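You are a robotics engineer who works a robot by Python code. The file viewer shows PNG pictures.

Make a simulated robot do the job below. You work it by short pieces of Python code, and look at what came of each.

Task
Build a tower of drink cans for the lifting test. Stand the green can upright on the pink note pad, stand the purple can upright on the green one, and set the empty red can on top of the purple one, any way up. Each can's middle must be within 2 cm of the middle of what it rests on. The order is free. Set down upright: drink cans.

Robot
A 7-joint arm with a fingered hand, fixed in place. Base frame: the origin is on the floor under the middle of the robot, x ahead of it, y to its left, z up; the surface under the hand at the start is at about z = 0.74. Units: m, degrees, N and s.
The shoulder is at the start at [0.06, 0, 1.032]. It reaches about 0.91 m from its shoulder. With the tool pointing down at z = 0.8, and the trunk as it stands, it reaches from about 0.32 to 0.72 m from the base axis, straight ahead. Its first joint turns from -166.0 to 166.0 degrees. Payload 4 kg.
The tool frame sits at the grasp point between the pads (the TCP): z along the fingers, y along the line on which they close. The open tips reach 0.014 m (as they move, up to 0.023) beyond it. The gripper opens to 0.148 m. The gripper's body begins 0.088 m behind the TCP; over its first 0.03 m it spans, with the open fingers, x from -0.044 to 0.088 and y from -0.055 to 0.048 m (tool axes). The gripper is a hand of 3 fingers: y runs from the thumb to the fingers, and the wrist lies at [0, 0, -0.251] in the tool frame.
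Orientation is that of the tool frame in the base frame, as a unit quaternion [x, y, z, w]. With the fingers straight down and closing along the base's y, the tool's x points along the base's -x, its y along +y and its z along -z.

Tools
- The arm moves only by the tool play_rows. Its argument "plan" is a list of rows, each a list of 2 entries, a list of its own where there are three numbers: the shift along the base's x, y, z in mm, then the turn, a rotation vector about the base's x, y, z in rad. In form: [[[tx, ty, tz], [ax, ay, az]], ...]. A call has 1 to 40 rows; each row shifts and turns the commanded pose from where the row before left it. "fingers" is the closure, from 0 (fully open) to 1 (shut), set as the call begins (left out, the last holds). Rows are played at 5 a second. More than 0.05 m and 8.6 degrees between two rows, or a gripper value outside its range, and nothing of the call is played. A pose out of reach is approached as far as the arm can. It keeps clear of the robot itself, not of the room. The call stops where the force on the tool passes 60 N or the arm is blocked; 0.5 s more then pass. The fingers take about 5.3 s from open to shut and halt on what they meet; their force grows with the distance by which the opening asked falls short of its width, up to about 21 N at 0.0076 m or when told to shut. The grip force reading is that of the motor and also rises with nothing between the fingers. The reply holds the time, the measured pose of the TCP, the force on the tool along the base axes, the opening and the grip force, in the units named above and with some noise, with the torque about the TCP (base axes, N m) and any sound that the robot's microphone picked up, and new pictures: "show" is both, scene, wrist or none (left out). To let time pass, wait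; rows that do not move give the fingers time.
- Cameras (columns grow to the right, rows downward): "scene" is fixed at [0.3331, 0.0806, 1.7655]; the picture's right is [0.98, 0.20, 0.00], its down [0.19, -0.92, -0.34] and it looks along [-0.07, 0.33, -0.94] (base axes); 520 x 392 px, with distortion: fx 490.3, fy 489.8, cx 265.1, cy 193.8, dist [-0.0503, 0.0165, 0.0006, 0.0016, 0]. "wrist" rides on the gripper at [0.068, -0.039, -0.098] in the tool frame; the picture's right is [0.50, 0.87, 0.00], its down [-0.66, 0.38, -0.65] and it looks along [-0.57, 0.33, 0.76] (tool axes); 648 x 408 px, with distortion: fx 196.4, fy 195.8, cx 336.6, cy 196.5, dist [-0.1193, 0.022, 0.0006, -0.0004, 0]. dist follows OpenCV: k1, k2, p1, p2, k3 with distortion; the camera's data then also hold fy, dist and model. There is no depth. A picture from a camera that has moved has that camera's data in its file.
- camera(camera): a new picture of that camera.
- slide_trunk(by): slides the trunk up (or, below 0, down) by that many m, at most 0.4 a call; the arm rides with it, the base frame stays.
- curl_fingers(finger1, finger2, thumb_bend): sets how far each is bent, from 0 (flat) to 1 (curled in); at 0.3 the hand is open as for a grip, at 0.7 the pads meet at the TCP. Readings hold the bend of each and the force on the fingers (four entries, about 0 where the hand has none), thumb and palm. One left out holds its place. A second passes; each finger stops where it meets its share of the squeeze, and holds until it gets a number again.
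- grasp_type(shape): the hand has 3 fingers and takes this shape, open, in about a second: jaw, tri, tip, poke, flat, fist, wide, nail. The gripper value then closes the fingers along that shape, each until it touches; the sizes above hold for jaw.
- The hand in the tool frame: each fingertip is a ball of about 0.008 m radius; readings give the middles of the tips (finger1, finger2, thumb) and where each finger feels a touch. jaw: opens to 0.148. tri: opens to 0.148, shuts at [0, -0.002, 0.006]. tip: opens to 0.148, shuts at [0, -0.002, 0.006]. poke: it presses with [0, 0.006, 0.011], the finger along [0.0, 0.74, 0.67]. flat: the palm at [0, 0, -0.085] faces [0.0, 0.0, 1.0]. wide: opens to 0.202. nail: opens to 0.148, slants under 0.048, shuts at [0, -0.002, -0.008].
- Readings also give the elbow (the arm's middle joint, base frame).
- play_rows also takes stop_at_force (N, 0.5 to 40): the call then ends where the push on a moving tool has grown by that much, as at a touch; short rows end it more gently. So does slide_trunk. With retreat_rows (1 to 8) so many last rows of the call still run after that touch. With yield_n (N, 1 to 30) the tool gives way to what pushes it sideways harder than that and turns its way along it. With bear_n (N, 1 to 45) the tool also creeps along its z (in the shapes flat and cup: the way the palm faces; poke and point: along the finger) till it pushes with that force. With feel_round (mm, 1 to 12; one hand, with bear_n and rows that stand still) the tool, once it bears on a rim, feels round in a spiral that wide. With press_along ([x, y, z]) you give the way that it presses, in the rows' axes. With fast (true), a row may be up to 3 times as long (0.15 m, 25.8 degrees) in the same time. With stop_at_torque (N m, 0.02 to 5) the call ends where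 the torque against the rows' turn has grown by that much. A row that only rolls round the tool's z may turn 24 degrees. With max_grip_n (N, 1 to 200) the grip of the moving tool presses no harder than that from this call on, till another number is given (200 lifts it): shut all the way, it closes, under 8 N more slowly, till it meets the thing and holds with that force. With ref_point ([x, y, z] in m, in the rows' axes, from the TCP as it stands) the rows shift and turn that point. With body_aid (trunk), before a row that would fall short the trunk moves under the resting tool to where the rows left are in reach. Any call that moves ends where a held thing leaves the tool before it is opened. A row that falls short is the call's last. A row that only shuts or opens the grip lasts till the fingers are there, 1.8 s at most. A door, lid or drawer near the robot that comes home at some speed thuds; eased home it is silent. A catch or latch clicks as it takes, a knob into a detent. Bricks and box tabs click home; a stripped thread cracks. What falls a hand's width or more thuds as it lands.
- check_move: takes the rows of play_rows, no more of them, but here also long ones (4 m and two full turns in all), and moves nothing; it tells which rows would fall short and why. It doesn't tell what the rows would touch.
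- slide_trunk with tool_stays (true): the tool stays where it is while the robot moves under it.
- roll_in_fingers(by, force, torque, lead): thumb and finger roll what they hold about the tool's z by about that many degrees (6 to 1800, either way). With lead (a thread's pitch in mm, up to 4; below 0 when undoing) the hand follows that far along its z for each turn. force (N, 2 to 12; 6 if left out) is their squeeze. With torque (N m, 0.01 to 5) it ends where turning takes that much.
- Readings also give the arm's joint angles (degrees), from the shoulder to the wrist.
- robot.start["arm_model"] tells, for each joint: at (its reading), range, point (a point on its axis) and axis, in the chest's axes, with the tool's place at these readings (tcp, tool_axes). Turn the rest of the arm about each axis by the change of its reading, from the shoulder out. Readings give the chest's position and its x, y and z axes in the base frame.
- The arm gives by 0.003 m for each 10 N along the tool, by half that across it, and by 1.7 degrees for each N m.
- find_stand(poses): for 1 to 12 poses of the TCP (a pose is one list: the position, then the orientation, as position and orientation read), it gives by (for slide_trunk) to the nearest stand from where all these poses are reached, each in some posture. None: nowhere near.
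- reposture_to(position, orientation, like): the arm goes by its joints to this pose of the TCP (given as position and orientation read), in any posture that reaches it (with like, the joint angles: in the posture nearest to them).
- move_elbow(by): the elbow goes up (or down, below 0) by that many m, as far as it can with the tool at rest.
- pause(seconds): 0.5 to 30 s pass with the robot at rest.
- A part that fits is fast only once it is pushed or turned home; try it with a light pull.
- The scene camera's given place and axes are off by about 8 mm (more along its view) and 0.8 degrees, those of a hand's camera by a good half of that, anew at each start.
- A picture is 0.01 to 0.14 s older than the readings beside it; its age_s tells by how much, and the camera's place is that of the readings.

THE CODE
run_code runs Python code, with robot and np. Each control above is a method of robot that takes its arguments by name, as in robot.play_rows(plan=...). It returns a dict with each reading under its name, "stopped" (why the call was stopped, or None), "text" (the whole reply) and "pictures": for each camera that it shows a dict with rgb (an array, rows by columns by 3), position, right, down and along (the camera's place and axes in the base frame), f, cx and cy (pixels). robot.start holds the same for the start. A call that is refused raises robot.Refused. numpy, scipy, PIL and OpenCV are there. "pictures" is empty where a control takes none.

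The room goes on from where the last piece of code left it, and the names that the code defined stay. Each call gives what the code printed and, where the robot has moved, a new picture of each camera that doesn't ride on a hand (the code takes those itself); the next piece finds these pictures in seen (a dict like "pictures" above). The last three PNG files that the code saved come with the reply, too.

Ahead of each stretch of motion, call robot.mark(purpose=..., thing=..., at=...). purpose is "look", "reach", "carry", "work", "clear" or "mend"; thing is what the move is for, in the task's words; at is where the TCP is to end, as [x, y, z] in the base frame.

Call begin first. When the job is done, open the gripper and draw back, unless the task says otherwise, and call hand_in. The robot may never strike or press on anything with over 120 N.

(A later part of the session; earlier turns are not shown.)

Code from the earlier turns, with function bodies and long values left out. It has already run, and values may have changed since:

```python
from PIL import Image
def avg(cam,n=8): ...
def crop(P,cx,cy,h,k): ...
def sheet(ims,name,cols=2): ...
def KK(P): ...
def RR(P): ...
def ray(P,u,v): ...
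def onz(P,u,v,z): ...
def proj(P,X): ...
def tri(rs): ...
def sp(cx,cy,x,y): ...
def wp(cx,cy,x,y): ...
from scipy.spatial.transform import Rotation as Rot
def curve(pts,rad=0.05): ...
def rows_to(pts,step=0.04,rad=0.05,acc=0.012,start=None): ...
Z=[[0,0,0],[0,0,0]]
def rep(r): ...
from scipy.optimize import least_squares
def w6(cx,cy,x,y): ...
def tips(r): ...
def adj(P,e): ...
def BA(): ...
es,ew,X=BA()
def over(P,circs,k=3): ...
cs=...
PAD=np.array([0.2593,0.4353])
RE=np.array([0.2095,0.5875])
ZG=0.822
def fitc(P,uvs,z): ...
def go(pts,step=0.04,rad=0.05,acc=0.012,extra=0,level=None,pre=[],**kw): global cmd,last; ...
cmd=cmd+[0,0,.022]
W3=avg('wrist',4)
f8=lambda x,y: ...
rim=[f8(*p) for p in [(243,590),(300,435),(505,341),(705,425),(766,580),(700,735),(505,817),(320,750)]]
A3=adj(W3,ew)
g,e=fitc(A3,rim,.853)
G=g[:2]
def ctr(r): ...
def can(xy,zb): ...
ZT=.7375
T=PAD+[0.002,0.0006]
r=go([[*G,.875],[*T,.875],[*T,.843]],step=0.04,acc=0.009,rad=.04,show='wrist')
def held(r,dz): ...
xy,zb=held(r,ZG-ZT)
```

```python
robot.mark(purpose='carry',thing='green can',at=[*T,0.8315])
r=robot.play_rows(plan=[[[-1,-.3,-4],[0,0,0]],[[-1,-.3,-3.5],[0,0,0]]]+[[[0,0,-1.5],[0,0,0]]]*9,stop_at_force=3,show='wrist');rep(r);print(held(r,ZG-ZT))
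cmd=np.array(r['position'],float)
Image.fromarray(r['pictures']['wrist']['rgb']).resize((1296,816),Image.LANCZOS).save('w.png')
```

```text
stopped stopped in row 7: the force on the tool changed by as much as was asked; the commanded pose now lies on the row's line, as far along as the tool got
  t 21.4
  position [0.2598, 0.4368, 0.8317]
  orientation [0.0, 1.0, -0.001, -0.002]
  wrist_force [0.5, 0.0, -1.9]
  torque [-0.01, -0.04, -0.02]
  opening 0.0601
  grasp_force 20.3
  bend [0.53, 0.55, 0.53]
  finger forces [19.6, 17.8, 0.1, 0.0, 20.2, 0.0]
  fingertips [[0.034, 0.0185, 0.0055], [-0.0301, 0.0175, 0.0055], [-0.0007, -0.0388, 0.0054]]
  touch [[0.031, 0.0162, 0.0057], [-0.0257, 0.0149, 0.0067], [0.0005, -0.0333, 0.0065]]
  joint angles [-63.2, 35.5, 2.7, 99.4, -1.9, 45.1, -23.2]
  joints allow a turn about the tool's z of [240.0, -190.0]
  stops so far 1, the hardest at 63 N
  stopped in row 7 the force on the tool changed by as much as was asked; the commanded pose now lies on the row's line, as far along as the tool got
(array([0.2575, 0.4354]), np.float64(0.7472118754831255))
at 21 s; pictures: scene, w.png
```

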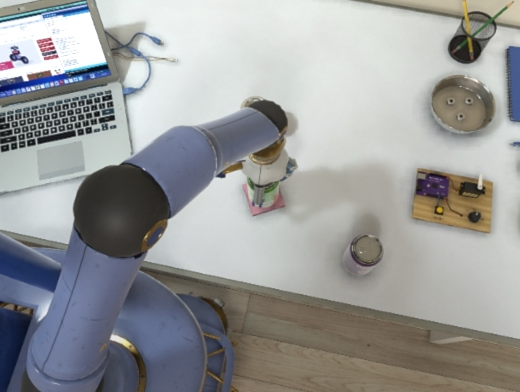

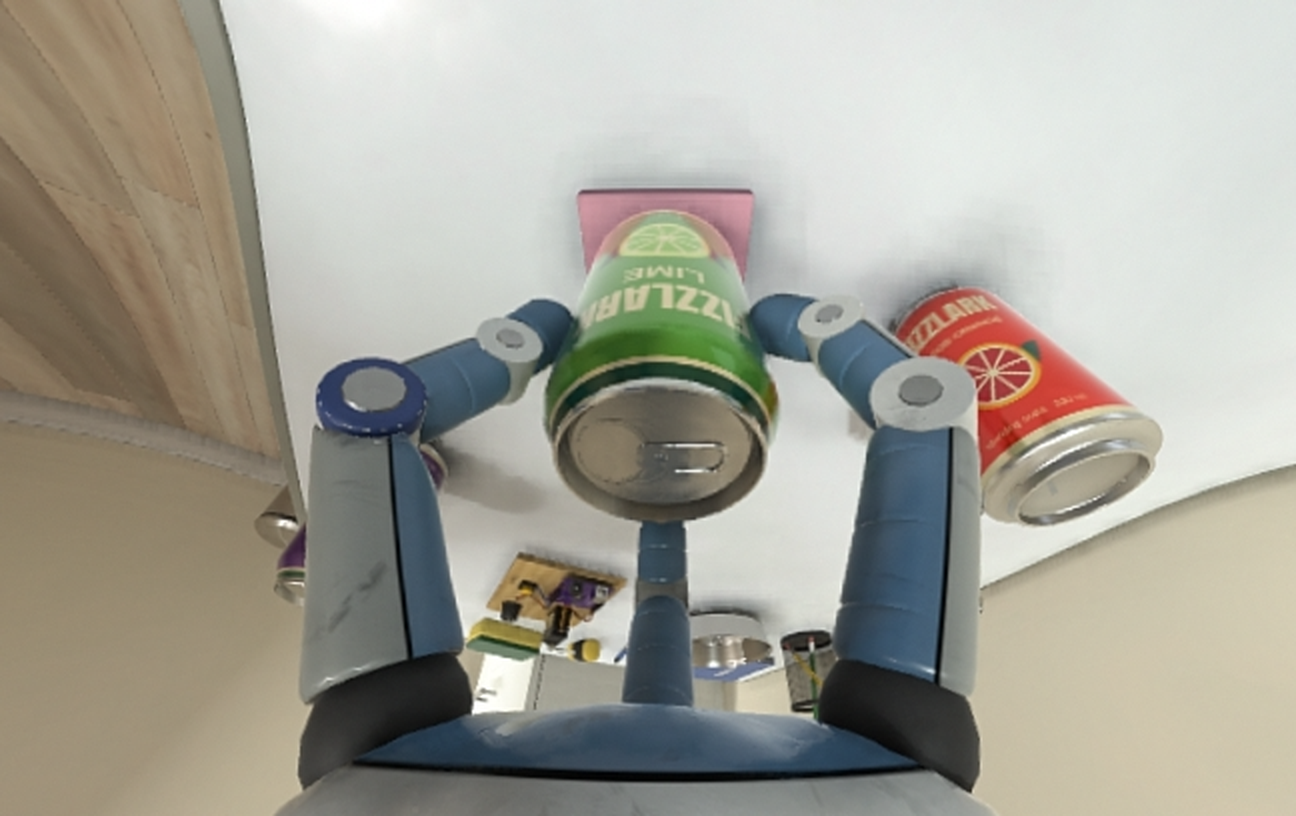

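```python
GT=held(r,0)[0]
robot.mark(purpose='clear',thing='green can',at=[cmd[0],cmd[1],.92])
r=robot.play_rows(plan=[Z],fingers=0.28);rep(r)
assert r['opening']>.095 and max(r['finger forces'])<1
PU=np.array([0.4845,0.333])
robot.mark(purpose='reach',thing='purple can',at=[*PU,ZG])
r=go([[cmd[0],cmd[1],.935],[*PU,.935],[*PU,.89]],step=.04,acc=.011,rad=.04,fingers=0.2)
W4=avg('wrist',4);R4=r;A4=adj(W4,ew)
Image.fromarray(over(A4,can(PU,ZT),2)).save('w.png')
sheet([crop(W4,335,145,60,8)],'b.png',1)
S4=avg('scene',4)
Image.fromarray(over(adj(S4,es),[(*X['p%d'%i],.002) for i in range(4)]+can(GT,.747)+can(RE,ZT),5)[400:1450,650:2000]).save('s.png')
```

```text
stopped None
  t 23.1
  position [0.2608, 0.4356, 0.8317]
  orientation [0.0, 1.0, -0.001, -0.003]
  wrist_force [1.0, -0.2, -0.1]
  mean force [0.21, 0.19, 0.11]
  torque [0.0, 0.0, 0.01]
  opening 0.1043
  grasp_force 0.1
  bend [0.41, 0.41, 0.42]
  finger forces [0.1, 0.0, 0.0, 0.0, 0.0, 0.0]
  fingertips [[0.0529, 0.03, 0.0053], [-0.0533, 0.0309, 0.0054], [-0.0006, -0.0612, 0.0065]]
  joint angles [-63.1, 35.5, 2.8, 99.6, -1.9, 45.1, -23.3]
  joints allow a turn about the tool's z of [240.0, -190.0]
  stops so far 1, the hardest at 63 N
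  stopped None
  t 26.1
  position [0.4856, 0.332, 0.8926]
  orientation [0.0, 1.0, -0.001, -0.003]
  wrist_force [0.7, -0.5, -0.6]
  torque [0.04, 0.01, 0.01]
  opening 0.1154
  grasp_force 0.0
  bend [0.38, 0.38, 0.39]
  finger forces [0.1, 0.0, 0.1, 0.0, 0.0, 0.1]
  fingertips [[0.0579, 0.0328, 0.0067], [-0.0578, 0.0327, 0.0061], [0.0, -0.0671, 0.0057]]
  joint angles [-38.5, 39.3, -0.8, 80.5, 0.8, 60.4, -52.5]
  joints allow a turn about the tool's z of [260.0, -150.0]
  stops so far 1, the hardest at 63 N
at 26 s; pictures: scene, w.png, b.png, s.png
```

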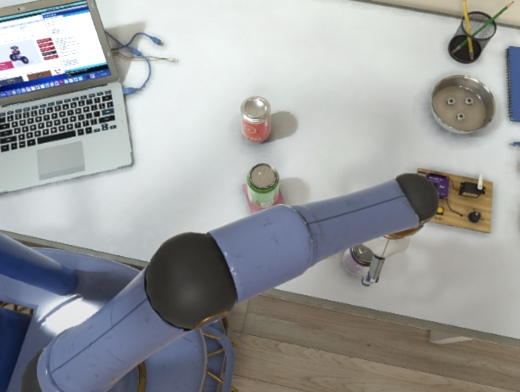

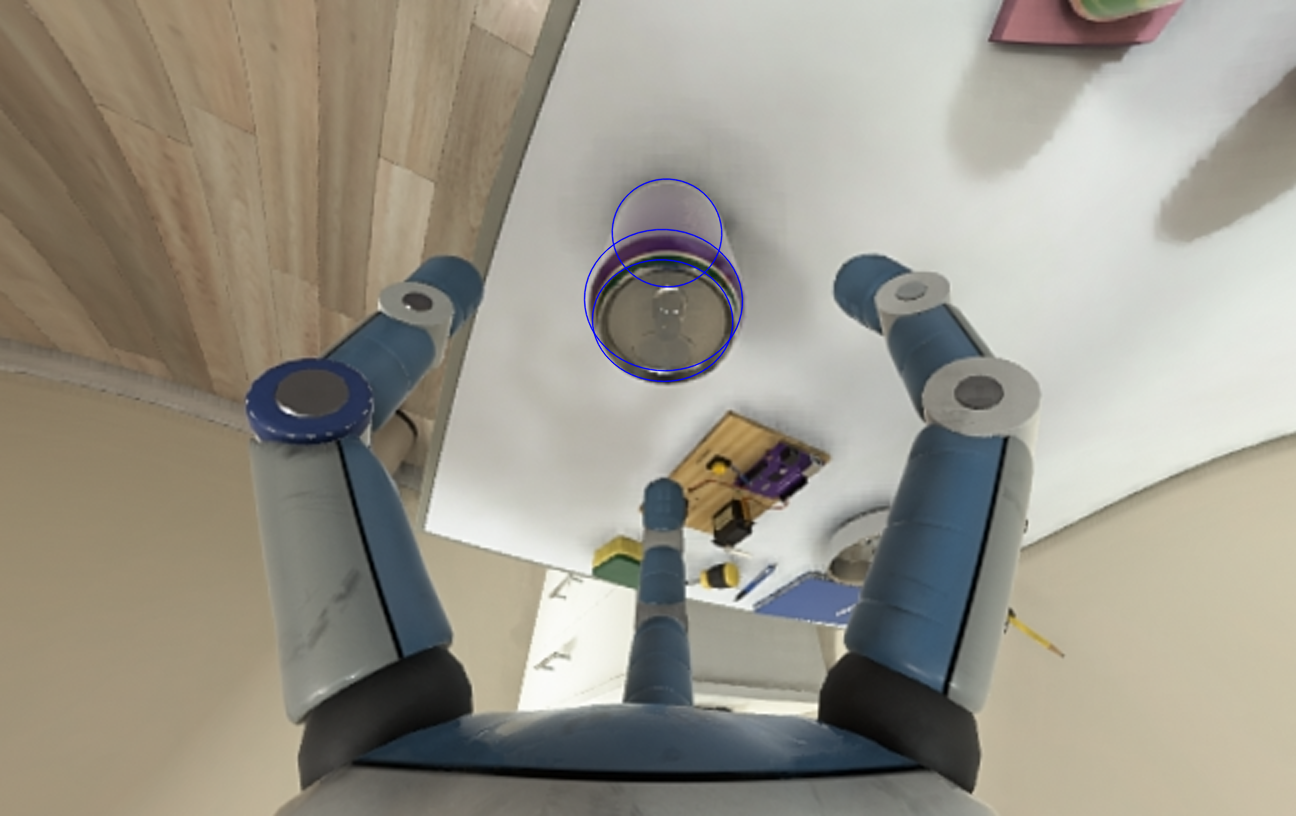

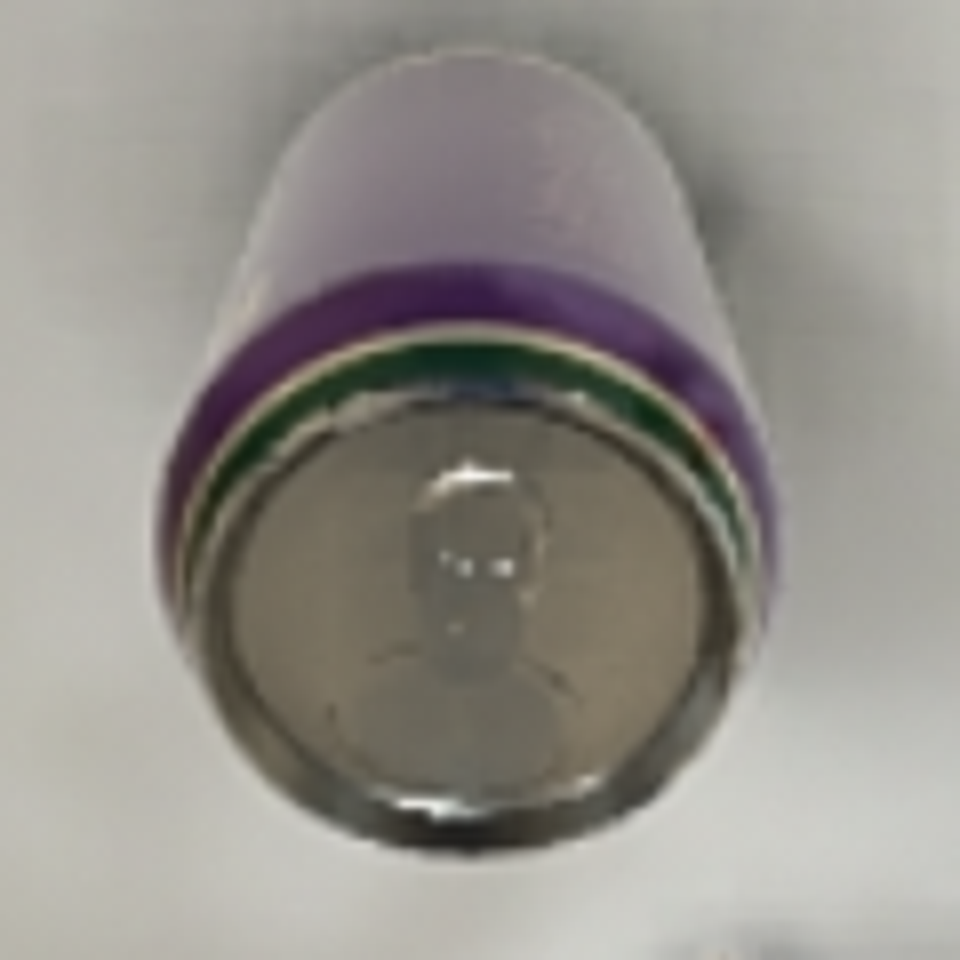

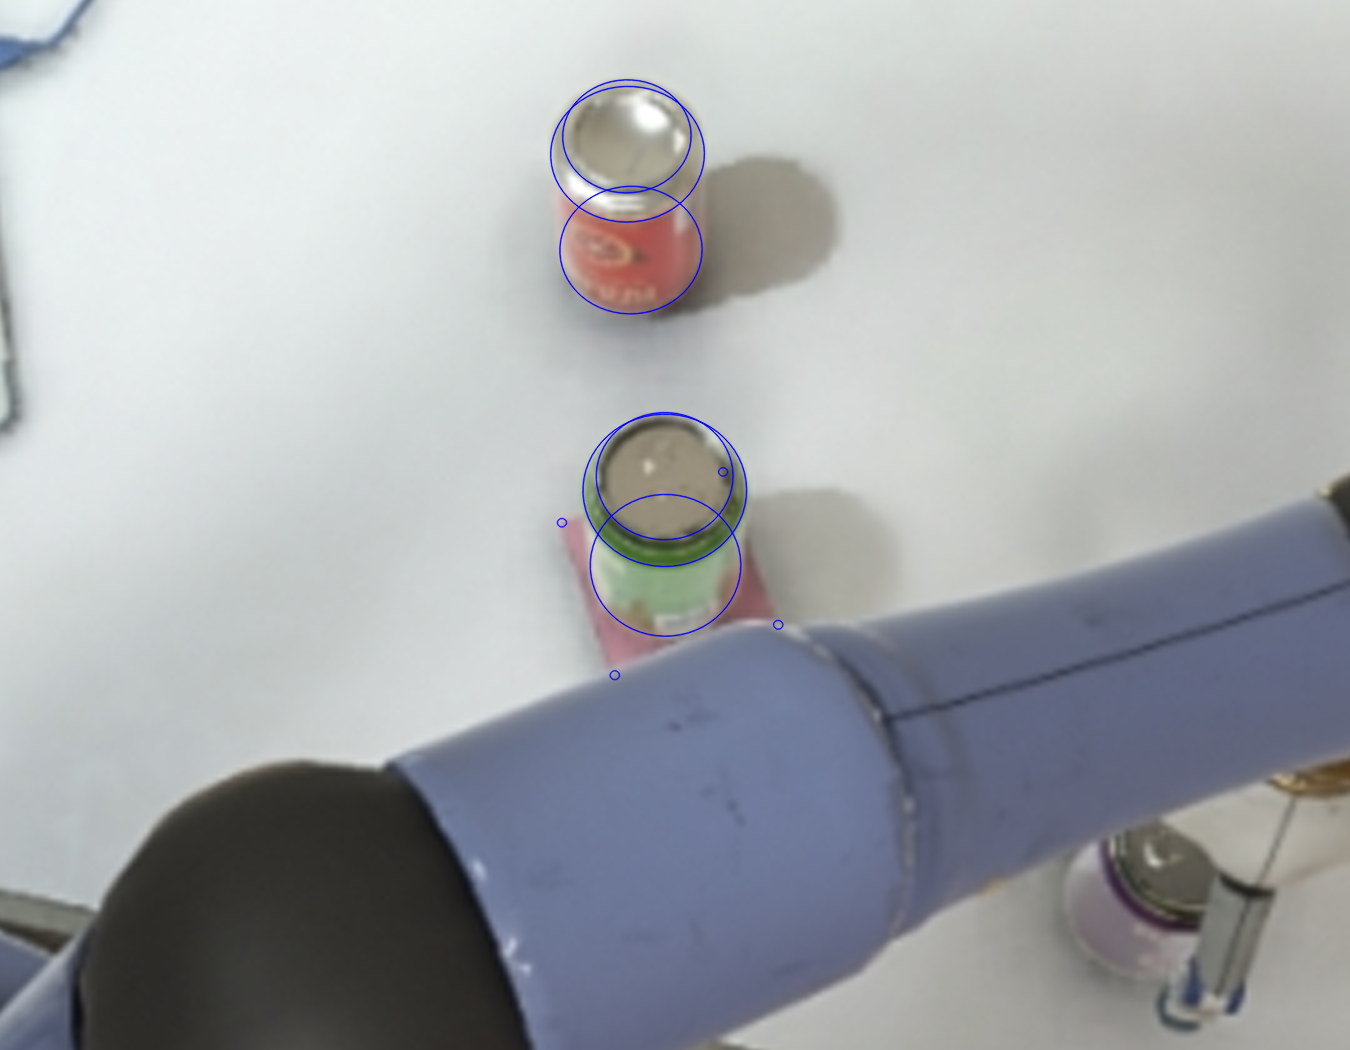

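```python
f8=lambda x,y:(275+x/8-.5,85+y/8-.5)
rim=[f8(*p) for p in [(186,630),(255,465),(465,378),(675,460),(750,630),(680,775),(465,858),(260,780)]]
g,e=fitc(A4,rim,.853);print(g,e);PU=g[:2]
assert np.linalg.norm(PU-cmd[:2])<.01
robot.mark(purpose='reach',thing='purple can',at=[*PU,ZG])
r=go([[*PU,ZG]],step=0.02,acc=0.008,fingers=0.33,stop_at_force=6,show='wrist',level=r['orientation'])
Image.fromarray(over(adj(r['pictures']['wrist'],ew),can(PU,ZT),2)).save('w.png')
```

```text
[0.4851 0.3352 0.0272] 0.00030624527523459566
  stopped None
  t 29.4
  position [0.4859, 0.3342, 0.824]
  orientation [0.0, 1.0, 0.0, 0.001]
  wrist_force [0.1, 0.0, -0.4]
  torque [0.0, -0.02, 0.0]
  opening 0.0982
  grasp_force 0.1
  bend [0.43, 0.44, 0.44]
  finger forces [0.0, 0.0, 0.0, 0.1, 0.0, 0.1]
  fingertips [[0.0498, 0.0278, 0.0054], [-0.0485, 0.0283, 0.0059], [0.0004, -0.0568, 0.0056]]
  joint angles [-38.4, 45.0, -0.4, 83.3, 0.3, 51.6, -52.1]
  joints allow a turn about the tool's z of [260.0, -150.0]
  stops so far 1, the hardest at 63 N
at 29 s; pictures: scene, w.png
```

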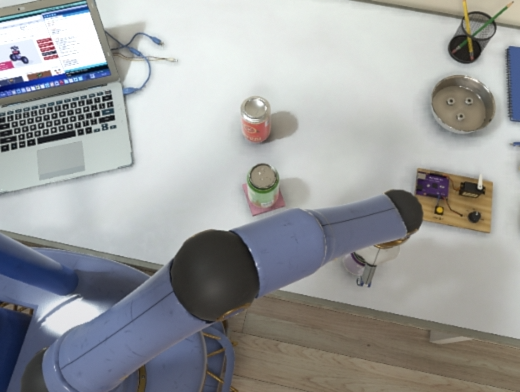

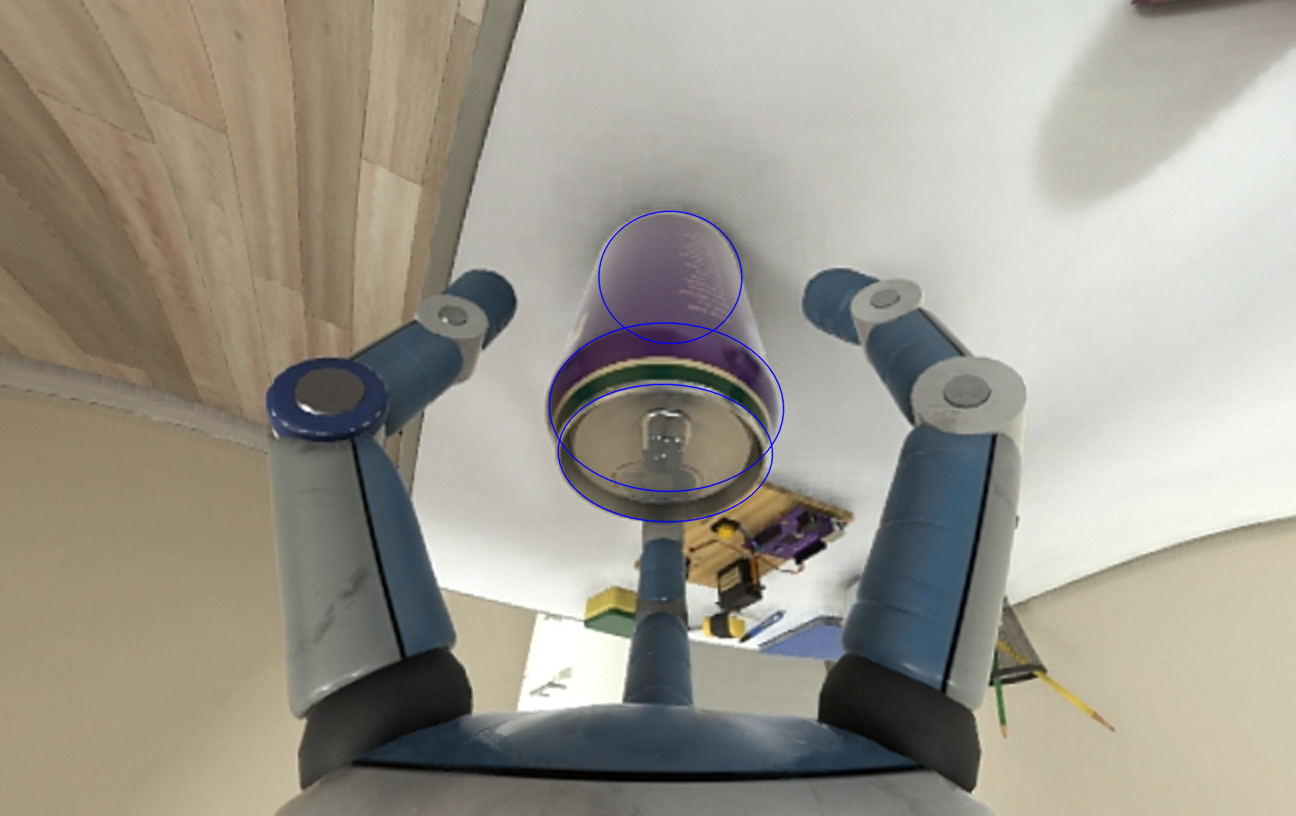

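```python
r=robot.play_rows(plan=[Z],fingers=1.0,max_grip_n=20);rep(r);print(ctr(r));RP=r
ff=r['finger forces'];assert min(ff[0],ff[1],ff[4])>12 and .055<r['opening']<.068
DP=r['position'][2]-ZT
GT=np.array([0.2587,0.4351]);T=GT+[0.0006,0.0003]
robot.mark(purpose='carry',thing='purple can',at=[*T,0.947])
r=go([[*PU,.99],[*T,.99],[*T,.961]],step=0.04,acc=0.009,rad=[.12,.03]);print(ctr(r))
W5=avg('wrist',4);A5=adj(W5,ew)
xy,zb=held(r,DP);print(xy,zb)
Image.fromarray(over(A5,can(xy,zb)+can(GT,.747)+[(*X['p%d'%i],.002) for i in range(4)],6)[300:1650,1400:2600]).save('w.png')
sheet([crop(W5,335,115,50,10)],'b.png',1)
Image.fromarray(over(adj(avg('scene',3),es),[(*X['p%d'%i],.002) for i in range(4)]+can(GT,.747),8)[900:1900,1600:2600]).save('s.png')
```

```text
stopped None
  t 31.5
  position [0.4859, 0.3341, 0.8235]
  orientation [0.0, 1.0, 0.001, 0.001]
  wrist_force [-0.2, -0.4, -0.1]
  mean force [-0.15, -0.1, -0.06]
  torque [0.0, 0.02, 0.02]
  opening 0.0598
  grasp_force 20.1
  bend [0.53, 0.55, 0.54]
  finger forces [17.3, 16.2, 0.1, 0.0, 17.1, 0.1]
  fingertips [[0.0343, 0.0196, 0.0059], [-0.031, 0.0179, 0.0046], [-0.0002, -0.0374, 0.0063]]
  touch [[0.0299, 0.0163, 0.0058], [-0.0267, 0.0163, 0.0051], [0.0001, -0.0324, 0.007]]
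  joint angles [-38.4, 45.0, -0.4, 83.4, 0.3, 51.5, -52.1]
  joints allow a turn about the tool's z of [260.0, -150.0]
  stops so far 1, the hardest at 63 N
[0.0021 0.0001 0.0376]
  stopped None
  t 34.7
  position [0.2582, 0.4347, 0.9628]
  orientation [0.001, 1.0, 0.0, 0.001]
  wrist_force [-0.1, 0.9, -3.5]
  torque [0.0, 0.01, -0.02]
  opening 0.0597
  grasp_force 19.4
  bend [0.53, 0.55, 0.54]
  finger forces [19.2, 18.4, 0.1, 0.0, 16.9, 0.0]
  fingertips [[0.0343, 0.0196, 0.0059], [-0.0324, 0.0185, 0.0049], [-0.0002, -0.0374, 0.0063]]
  touch [[0.0296, 0.0178, 0.006], [-0.0278, 0.0159, 0.0049], [-0.0002, -0.0323, 0.0057]]
  joint angles [-62.0, 24.3, 4.6, 92.3, -2.2, 63.5, -22.8]
  joints allow a turn about the tool's z of [230.0, -190.0]
  stops so far 1, the hardest at 63 N
[0.0013 0.0007 0.0381]
[0.2569 0.4354] 0.8767974947976778
at 35 s; pictures: scene, w.png, b.png, s.png
```

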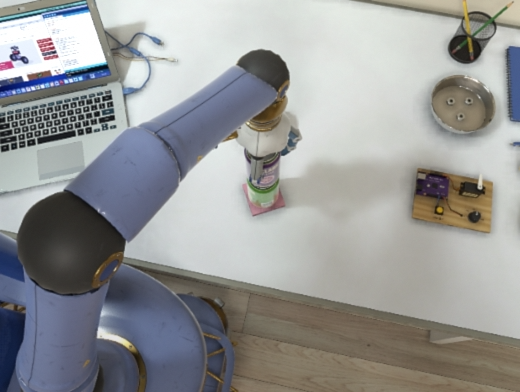

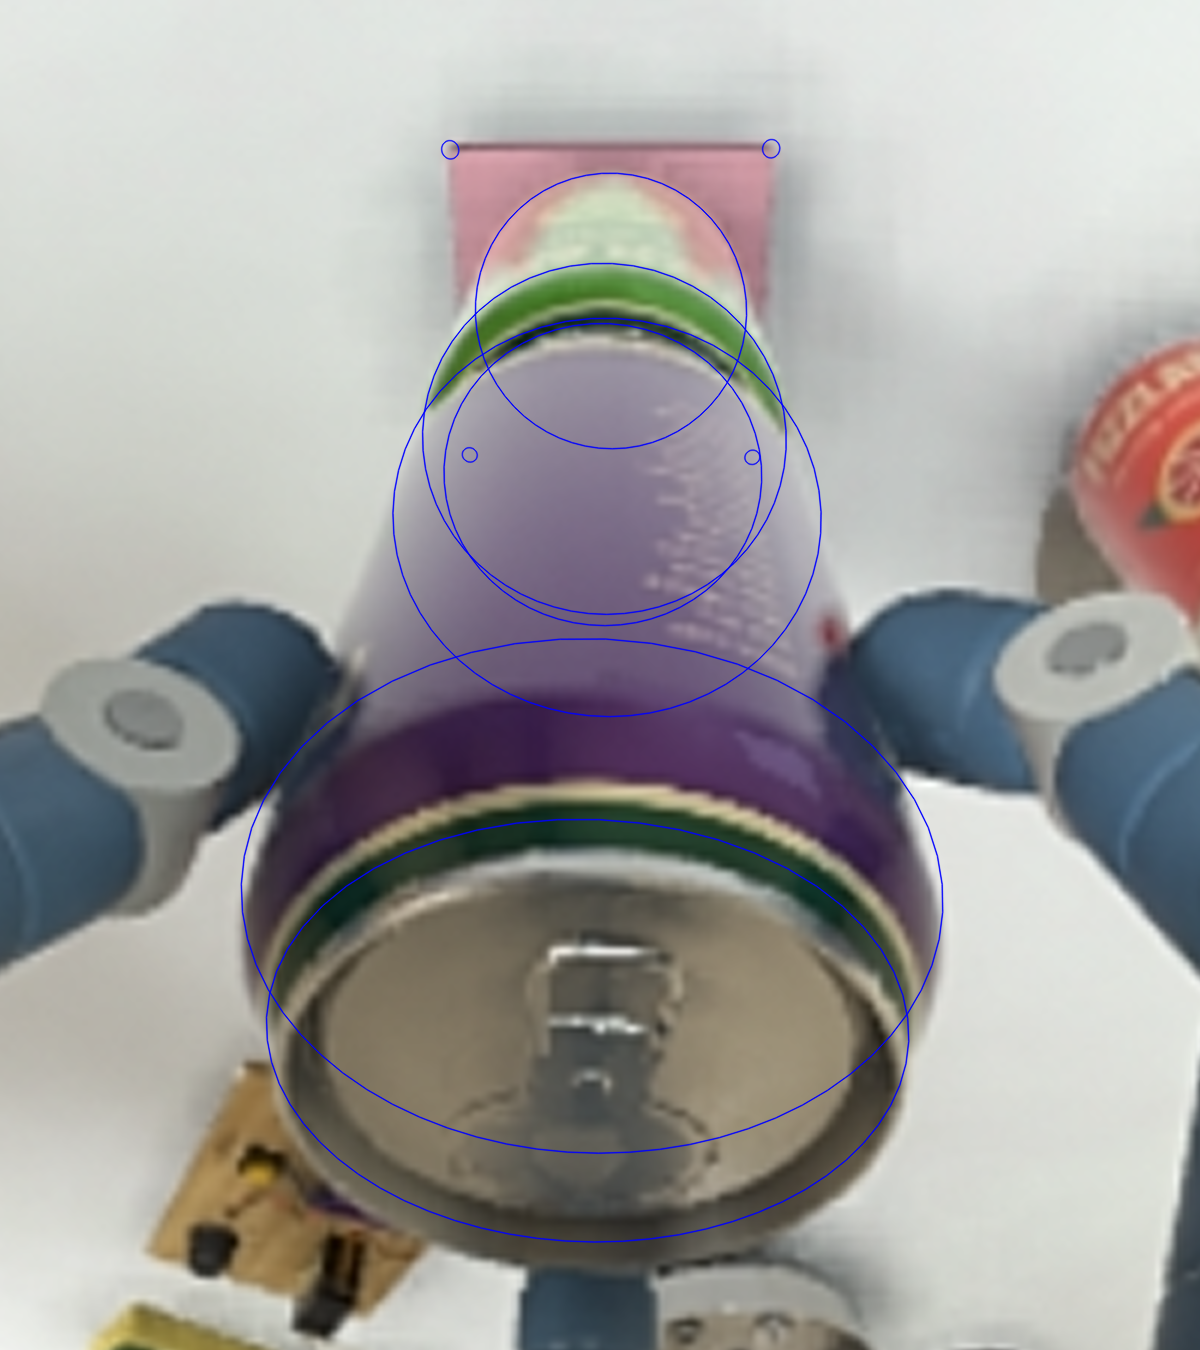

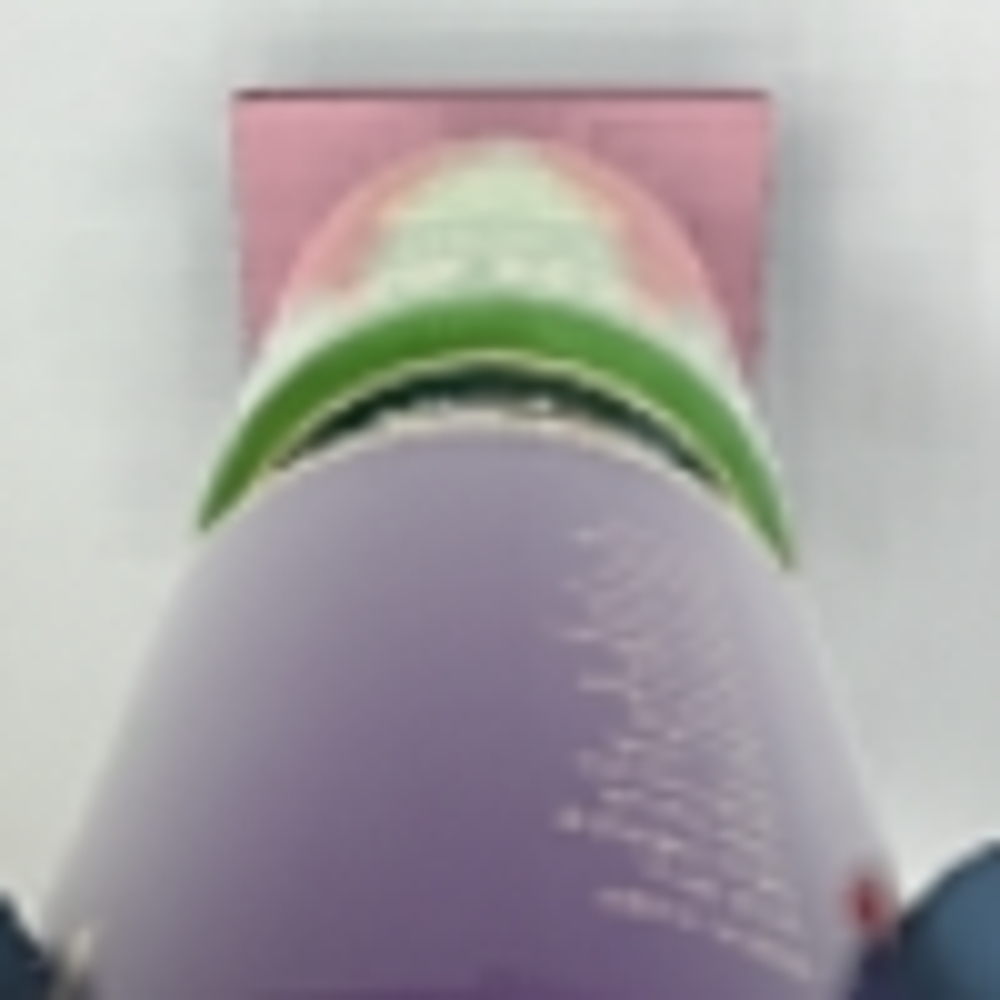

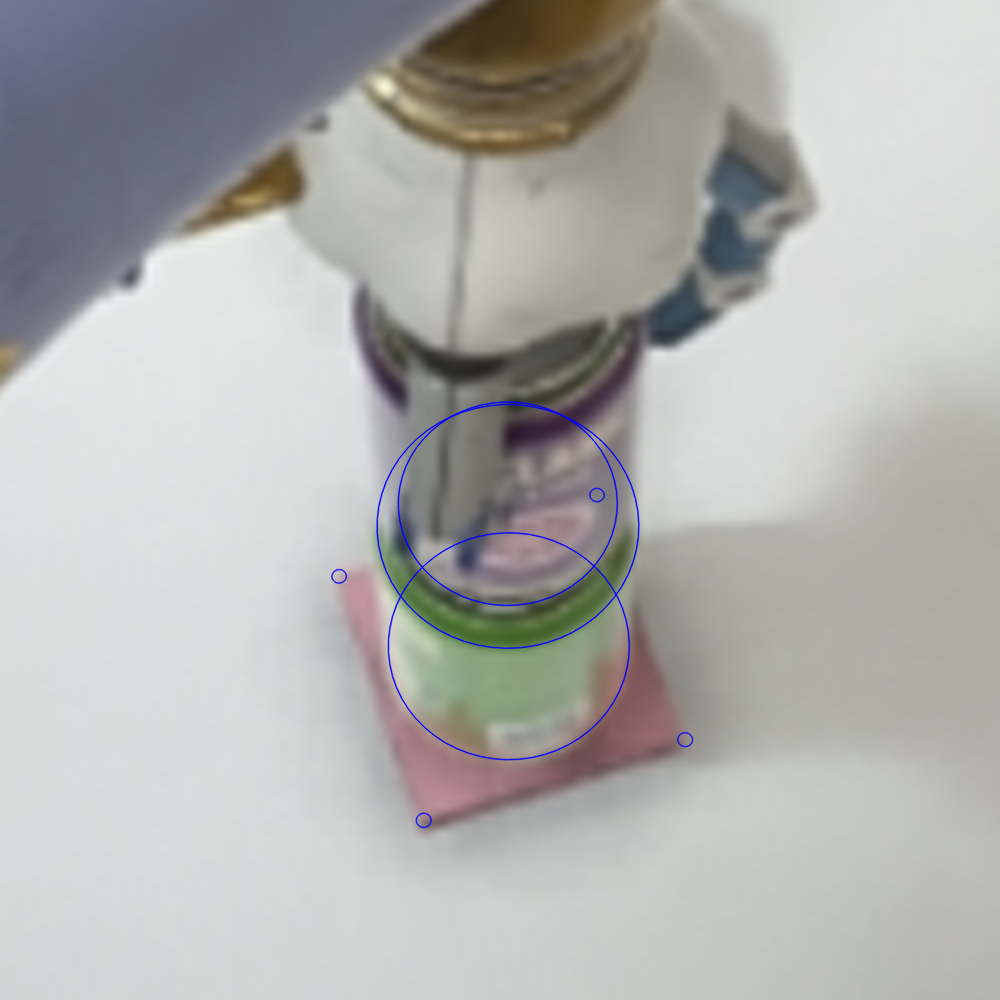

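```python
robot.mark(purpose='carry',thing='purple can',at=[*T,0.947])
r=robot.play_rows(plan=[[[0,-.2,-5],[0,0,0]],[[0,-.2,-4],[0,0,0]]]+[[[0,0,-1.5],[0,0,0]]]*10,stop_at_force=3.5,show='wrist');rep(r);print(held(r,DP))
cmd=np.array(r['position'],float)
Image.fromarray(r['pictures']['wrist']['rgb']).resize((1296,816),Image.LANCZOS).save('w.png')
Image.fromarray(over(adj(avg('scene',3),es),[],8)[900:1900,1600:2600]).save('s.png')
```

```text
stopped stopped in row 8: the force on the tool changed by as much as was asked; the commanded pose now lies on the row's line, as far along as the tool got
  t 36.9
  position [0.2595, 0.4339, 0.9484]
  orientation [0.001, 1.0, 0.001, 0.001]
  wrist_force [0.2, 0.8, -0.1]
  torque [0.02, -0.01, -0.03]
  opening 0.0598
  grasp_force 19.6
  bend [0.53, 0.55, 0.54]
  finger forces [19.8, 18.7, 0.0, 0.0, 17.2, 0.1]
  fingertips [[0.0343, 0.0196, 0.0059], [-0.0324, 0.0185, 0.0049], [0.0001, -0.0374, 0.0054]]
  touch [[0.0288, 0.0186, 0.0059], [-0.0273, 0.0156, 0.0052], [-0.0008, -0.032, 0.0058]]
  joint angles [-61.8, 25.1, 4.7, 93.8, -2.3, 61.1, -22.8]
  joints allow a turn about the tool's z of [230.0, -190.0]
  stops so far 1, the hardest at 63 N
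  stopped in row 8 the force on the tool changed by as much as was asked; the commanded pose now lies on the row's line, as far along as the tool got
(array([0.2582, 0.4346]), np.float64(0.8623988337660057))
at 37 s; pictures: scene, w.png, s.png
```

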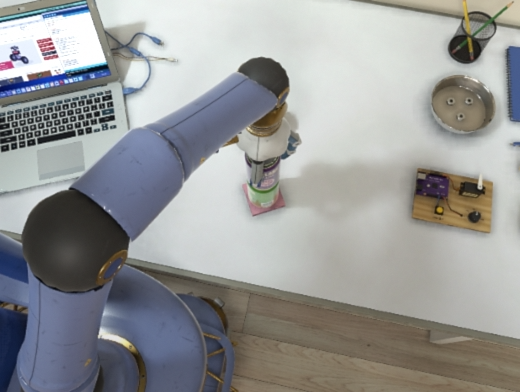

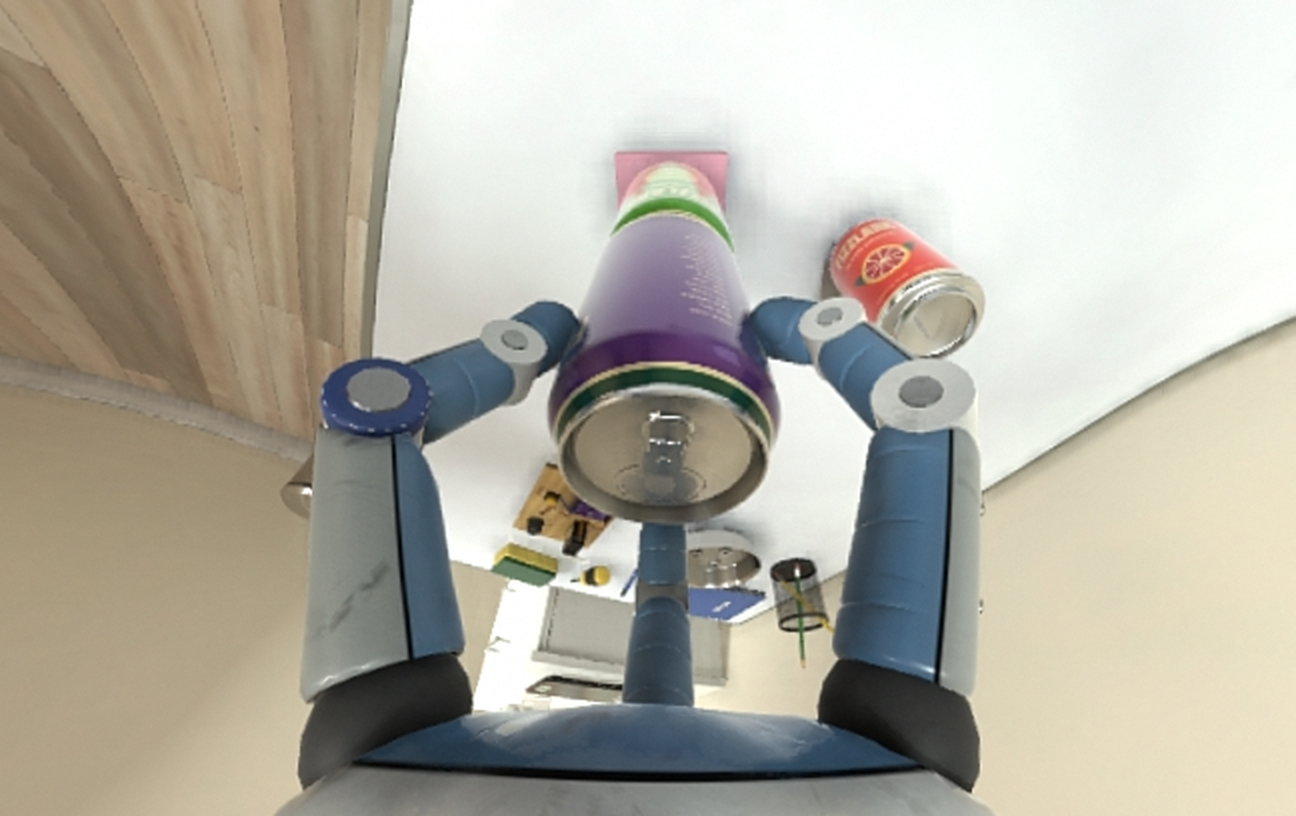

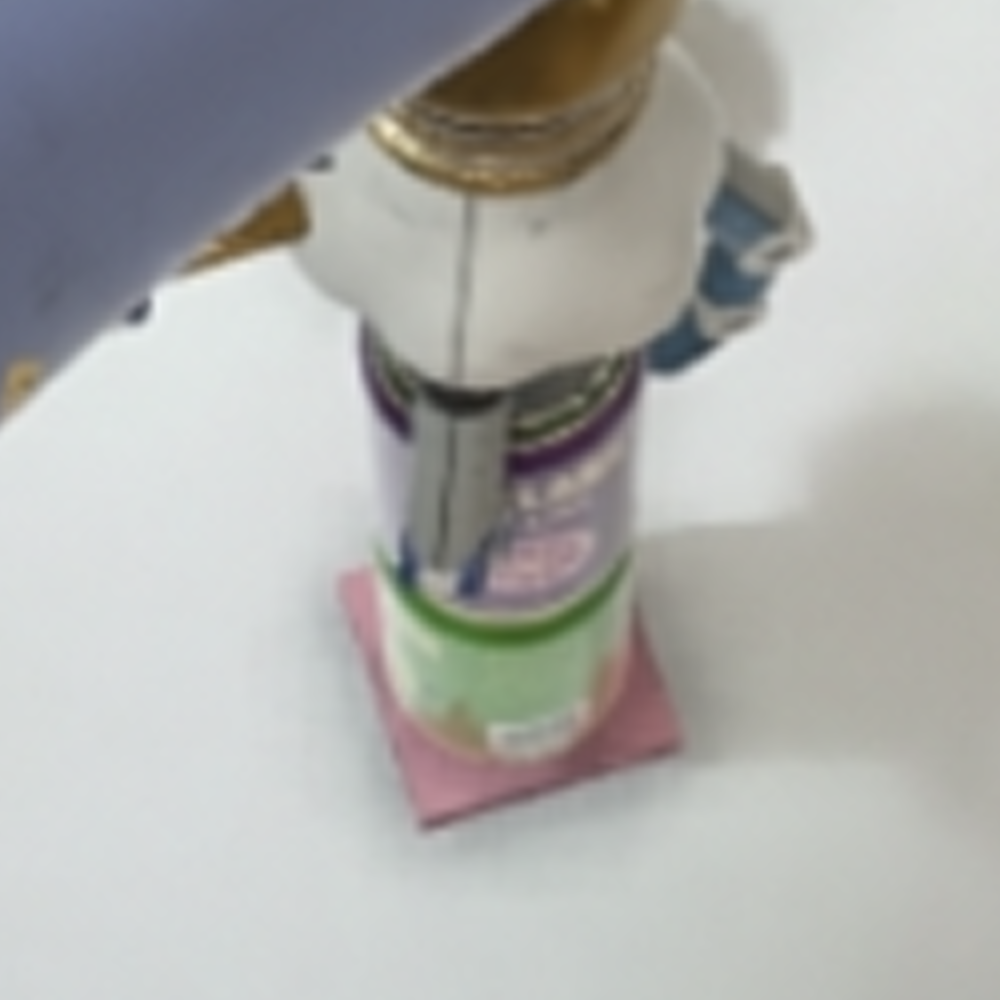

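```python
robot.mark(purpose='clear',thing='purple can',at=[cmd[0],cmd[1],1.03])
path=[[cmd[0],cmd[1],1.032],[*RE,1.026],[*RE,.89]]
print(robot.check_move(plan=rows_to(path,.035,.035,.01))['text'])
r=robot.play_rows(plan=[Z],fingers=0.28);rep(r)
assert r['opening']>.095 and max(r['finger forces'])<1
robot.mark(purpose='reach',thing='red can',at=[*RE,ZG])
r=go(path,step=.032,acc=.01,rad=.033,fingers=0.24)
W6=avg('wrist',4);R6=r;A6=adj(W6,ew)
Image.fromarray(over(A6,can(RE,ZT),2)).save('w.png')
sheet([crop(W6,335,145,60,8)],'b.png',1)
S6=avg('scene',4)
Image.fromarray(over(adj(S6,es),can(GT,.8622)[:1],8)[600:1900,1500:2600]).save('s.png')
```

```text
every row is in reach
fingertips at the last pose, as now bent (base frame): [[0.175, 0.607, 0.882], [0.241, 0.606, 0.884], [0.209, 0.55, 0.883]]
  stopped None
  t 38.6
  position [0.2595, 0.4341, 0.9482]
  orientation [0.001, 1.0, 0.001, 0.001]
  wrist_force [0.3, -0.4, 0.0]
  mean force [0.15, -0.08, -0.14]
  torque [0.02, -0.02, 0.0]
  opening 0.1055
  grasp_force 0.0
  bend [0.41, 0.41, 0.42]
  finger forces [0.0, 0.0, 0.1, 0.0, 0.0, 0.0]
  fingertips [[0.053, 0.0297, 0.0059], [-0.053, 0.0299, 0.0062], [-0.0001, -0.0607, 0.006]]
  joint angles [-61.8, 25.1, 4.7, 93.7, -2.4, 61.1, -22.8]
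  joints allow a turn about the tool's z of [230.0, -190.0]
  stops so far 1, the hardest at 63 N
  stopped None
  t 42.1
  position [0.2092, 0.586, 0.8885]
  orientation [0.001, 1.0, 0.0, 0.001]
  wrist_force [0.4, -0.4, -1.0]
  torque [0.0, 0.01, 0.01]
  opening 0.1102
  grasp_force 0.1
  bend [0.4, 0.4, 0.41]
  finger forces [0.0, 0.0, 0.0, 0.1, 0.0, 0.2]
  fingertips [[0.0562, 0.032, 0.0064], [-0.0548, 0.032, 0.0058], [-0.0004, -0.0646, 0.0064]]
  joint angles [-72.3, 51.9, 7.2, 57.5, -6.2, 70.8, -11.1]
  joints allow a turn about the tool's z of [200.0, -180.0]
  stops so far 1, the hardest at 63 N
at 42 s; pictures: scene, w.png, b.png, s.png
```

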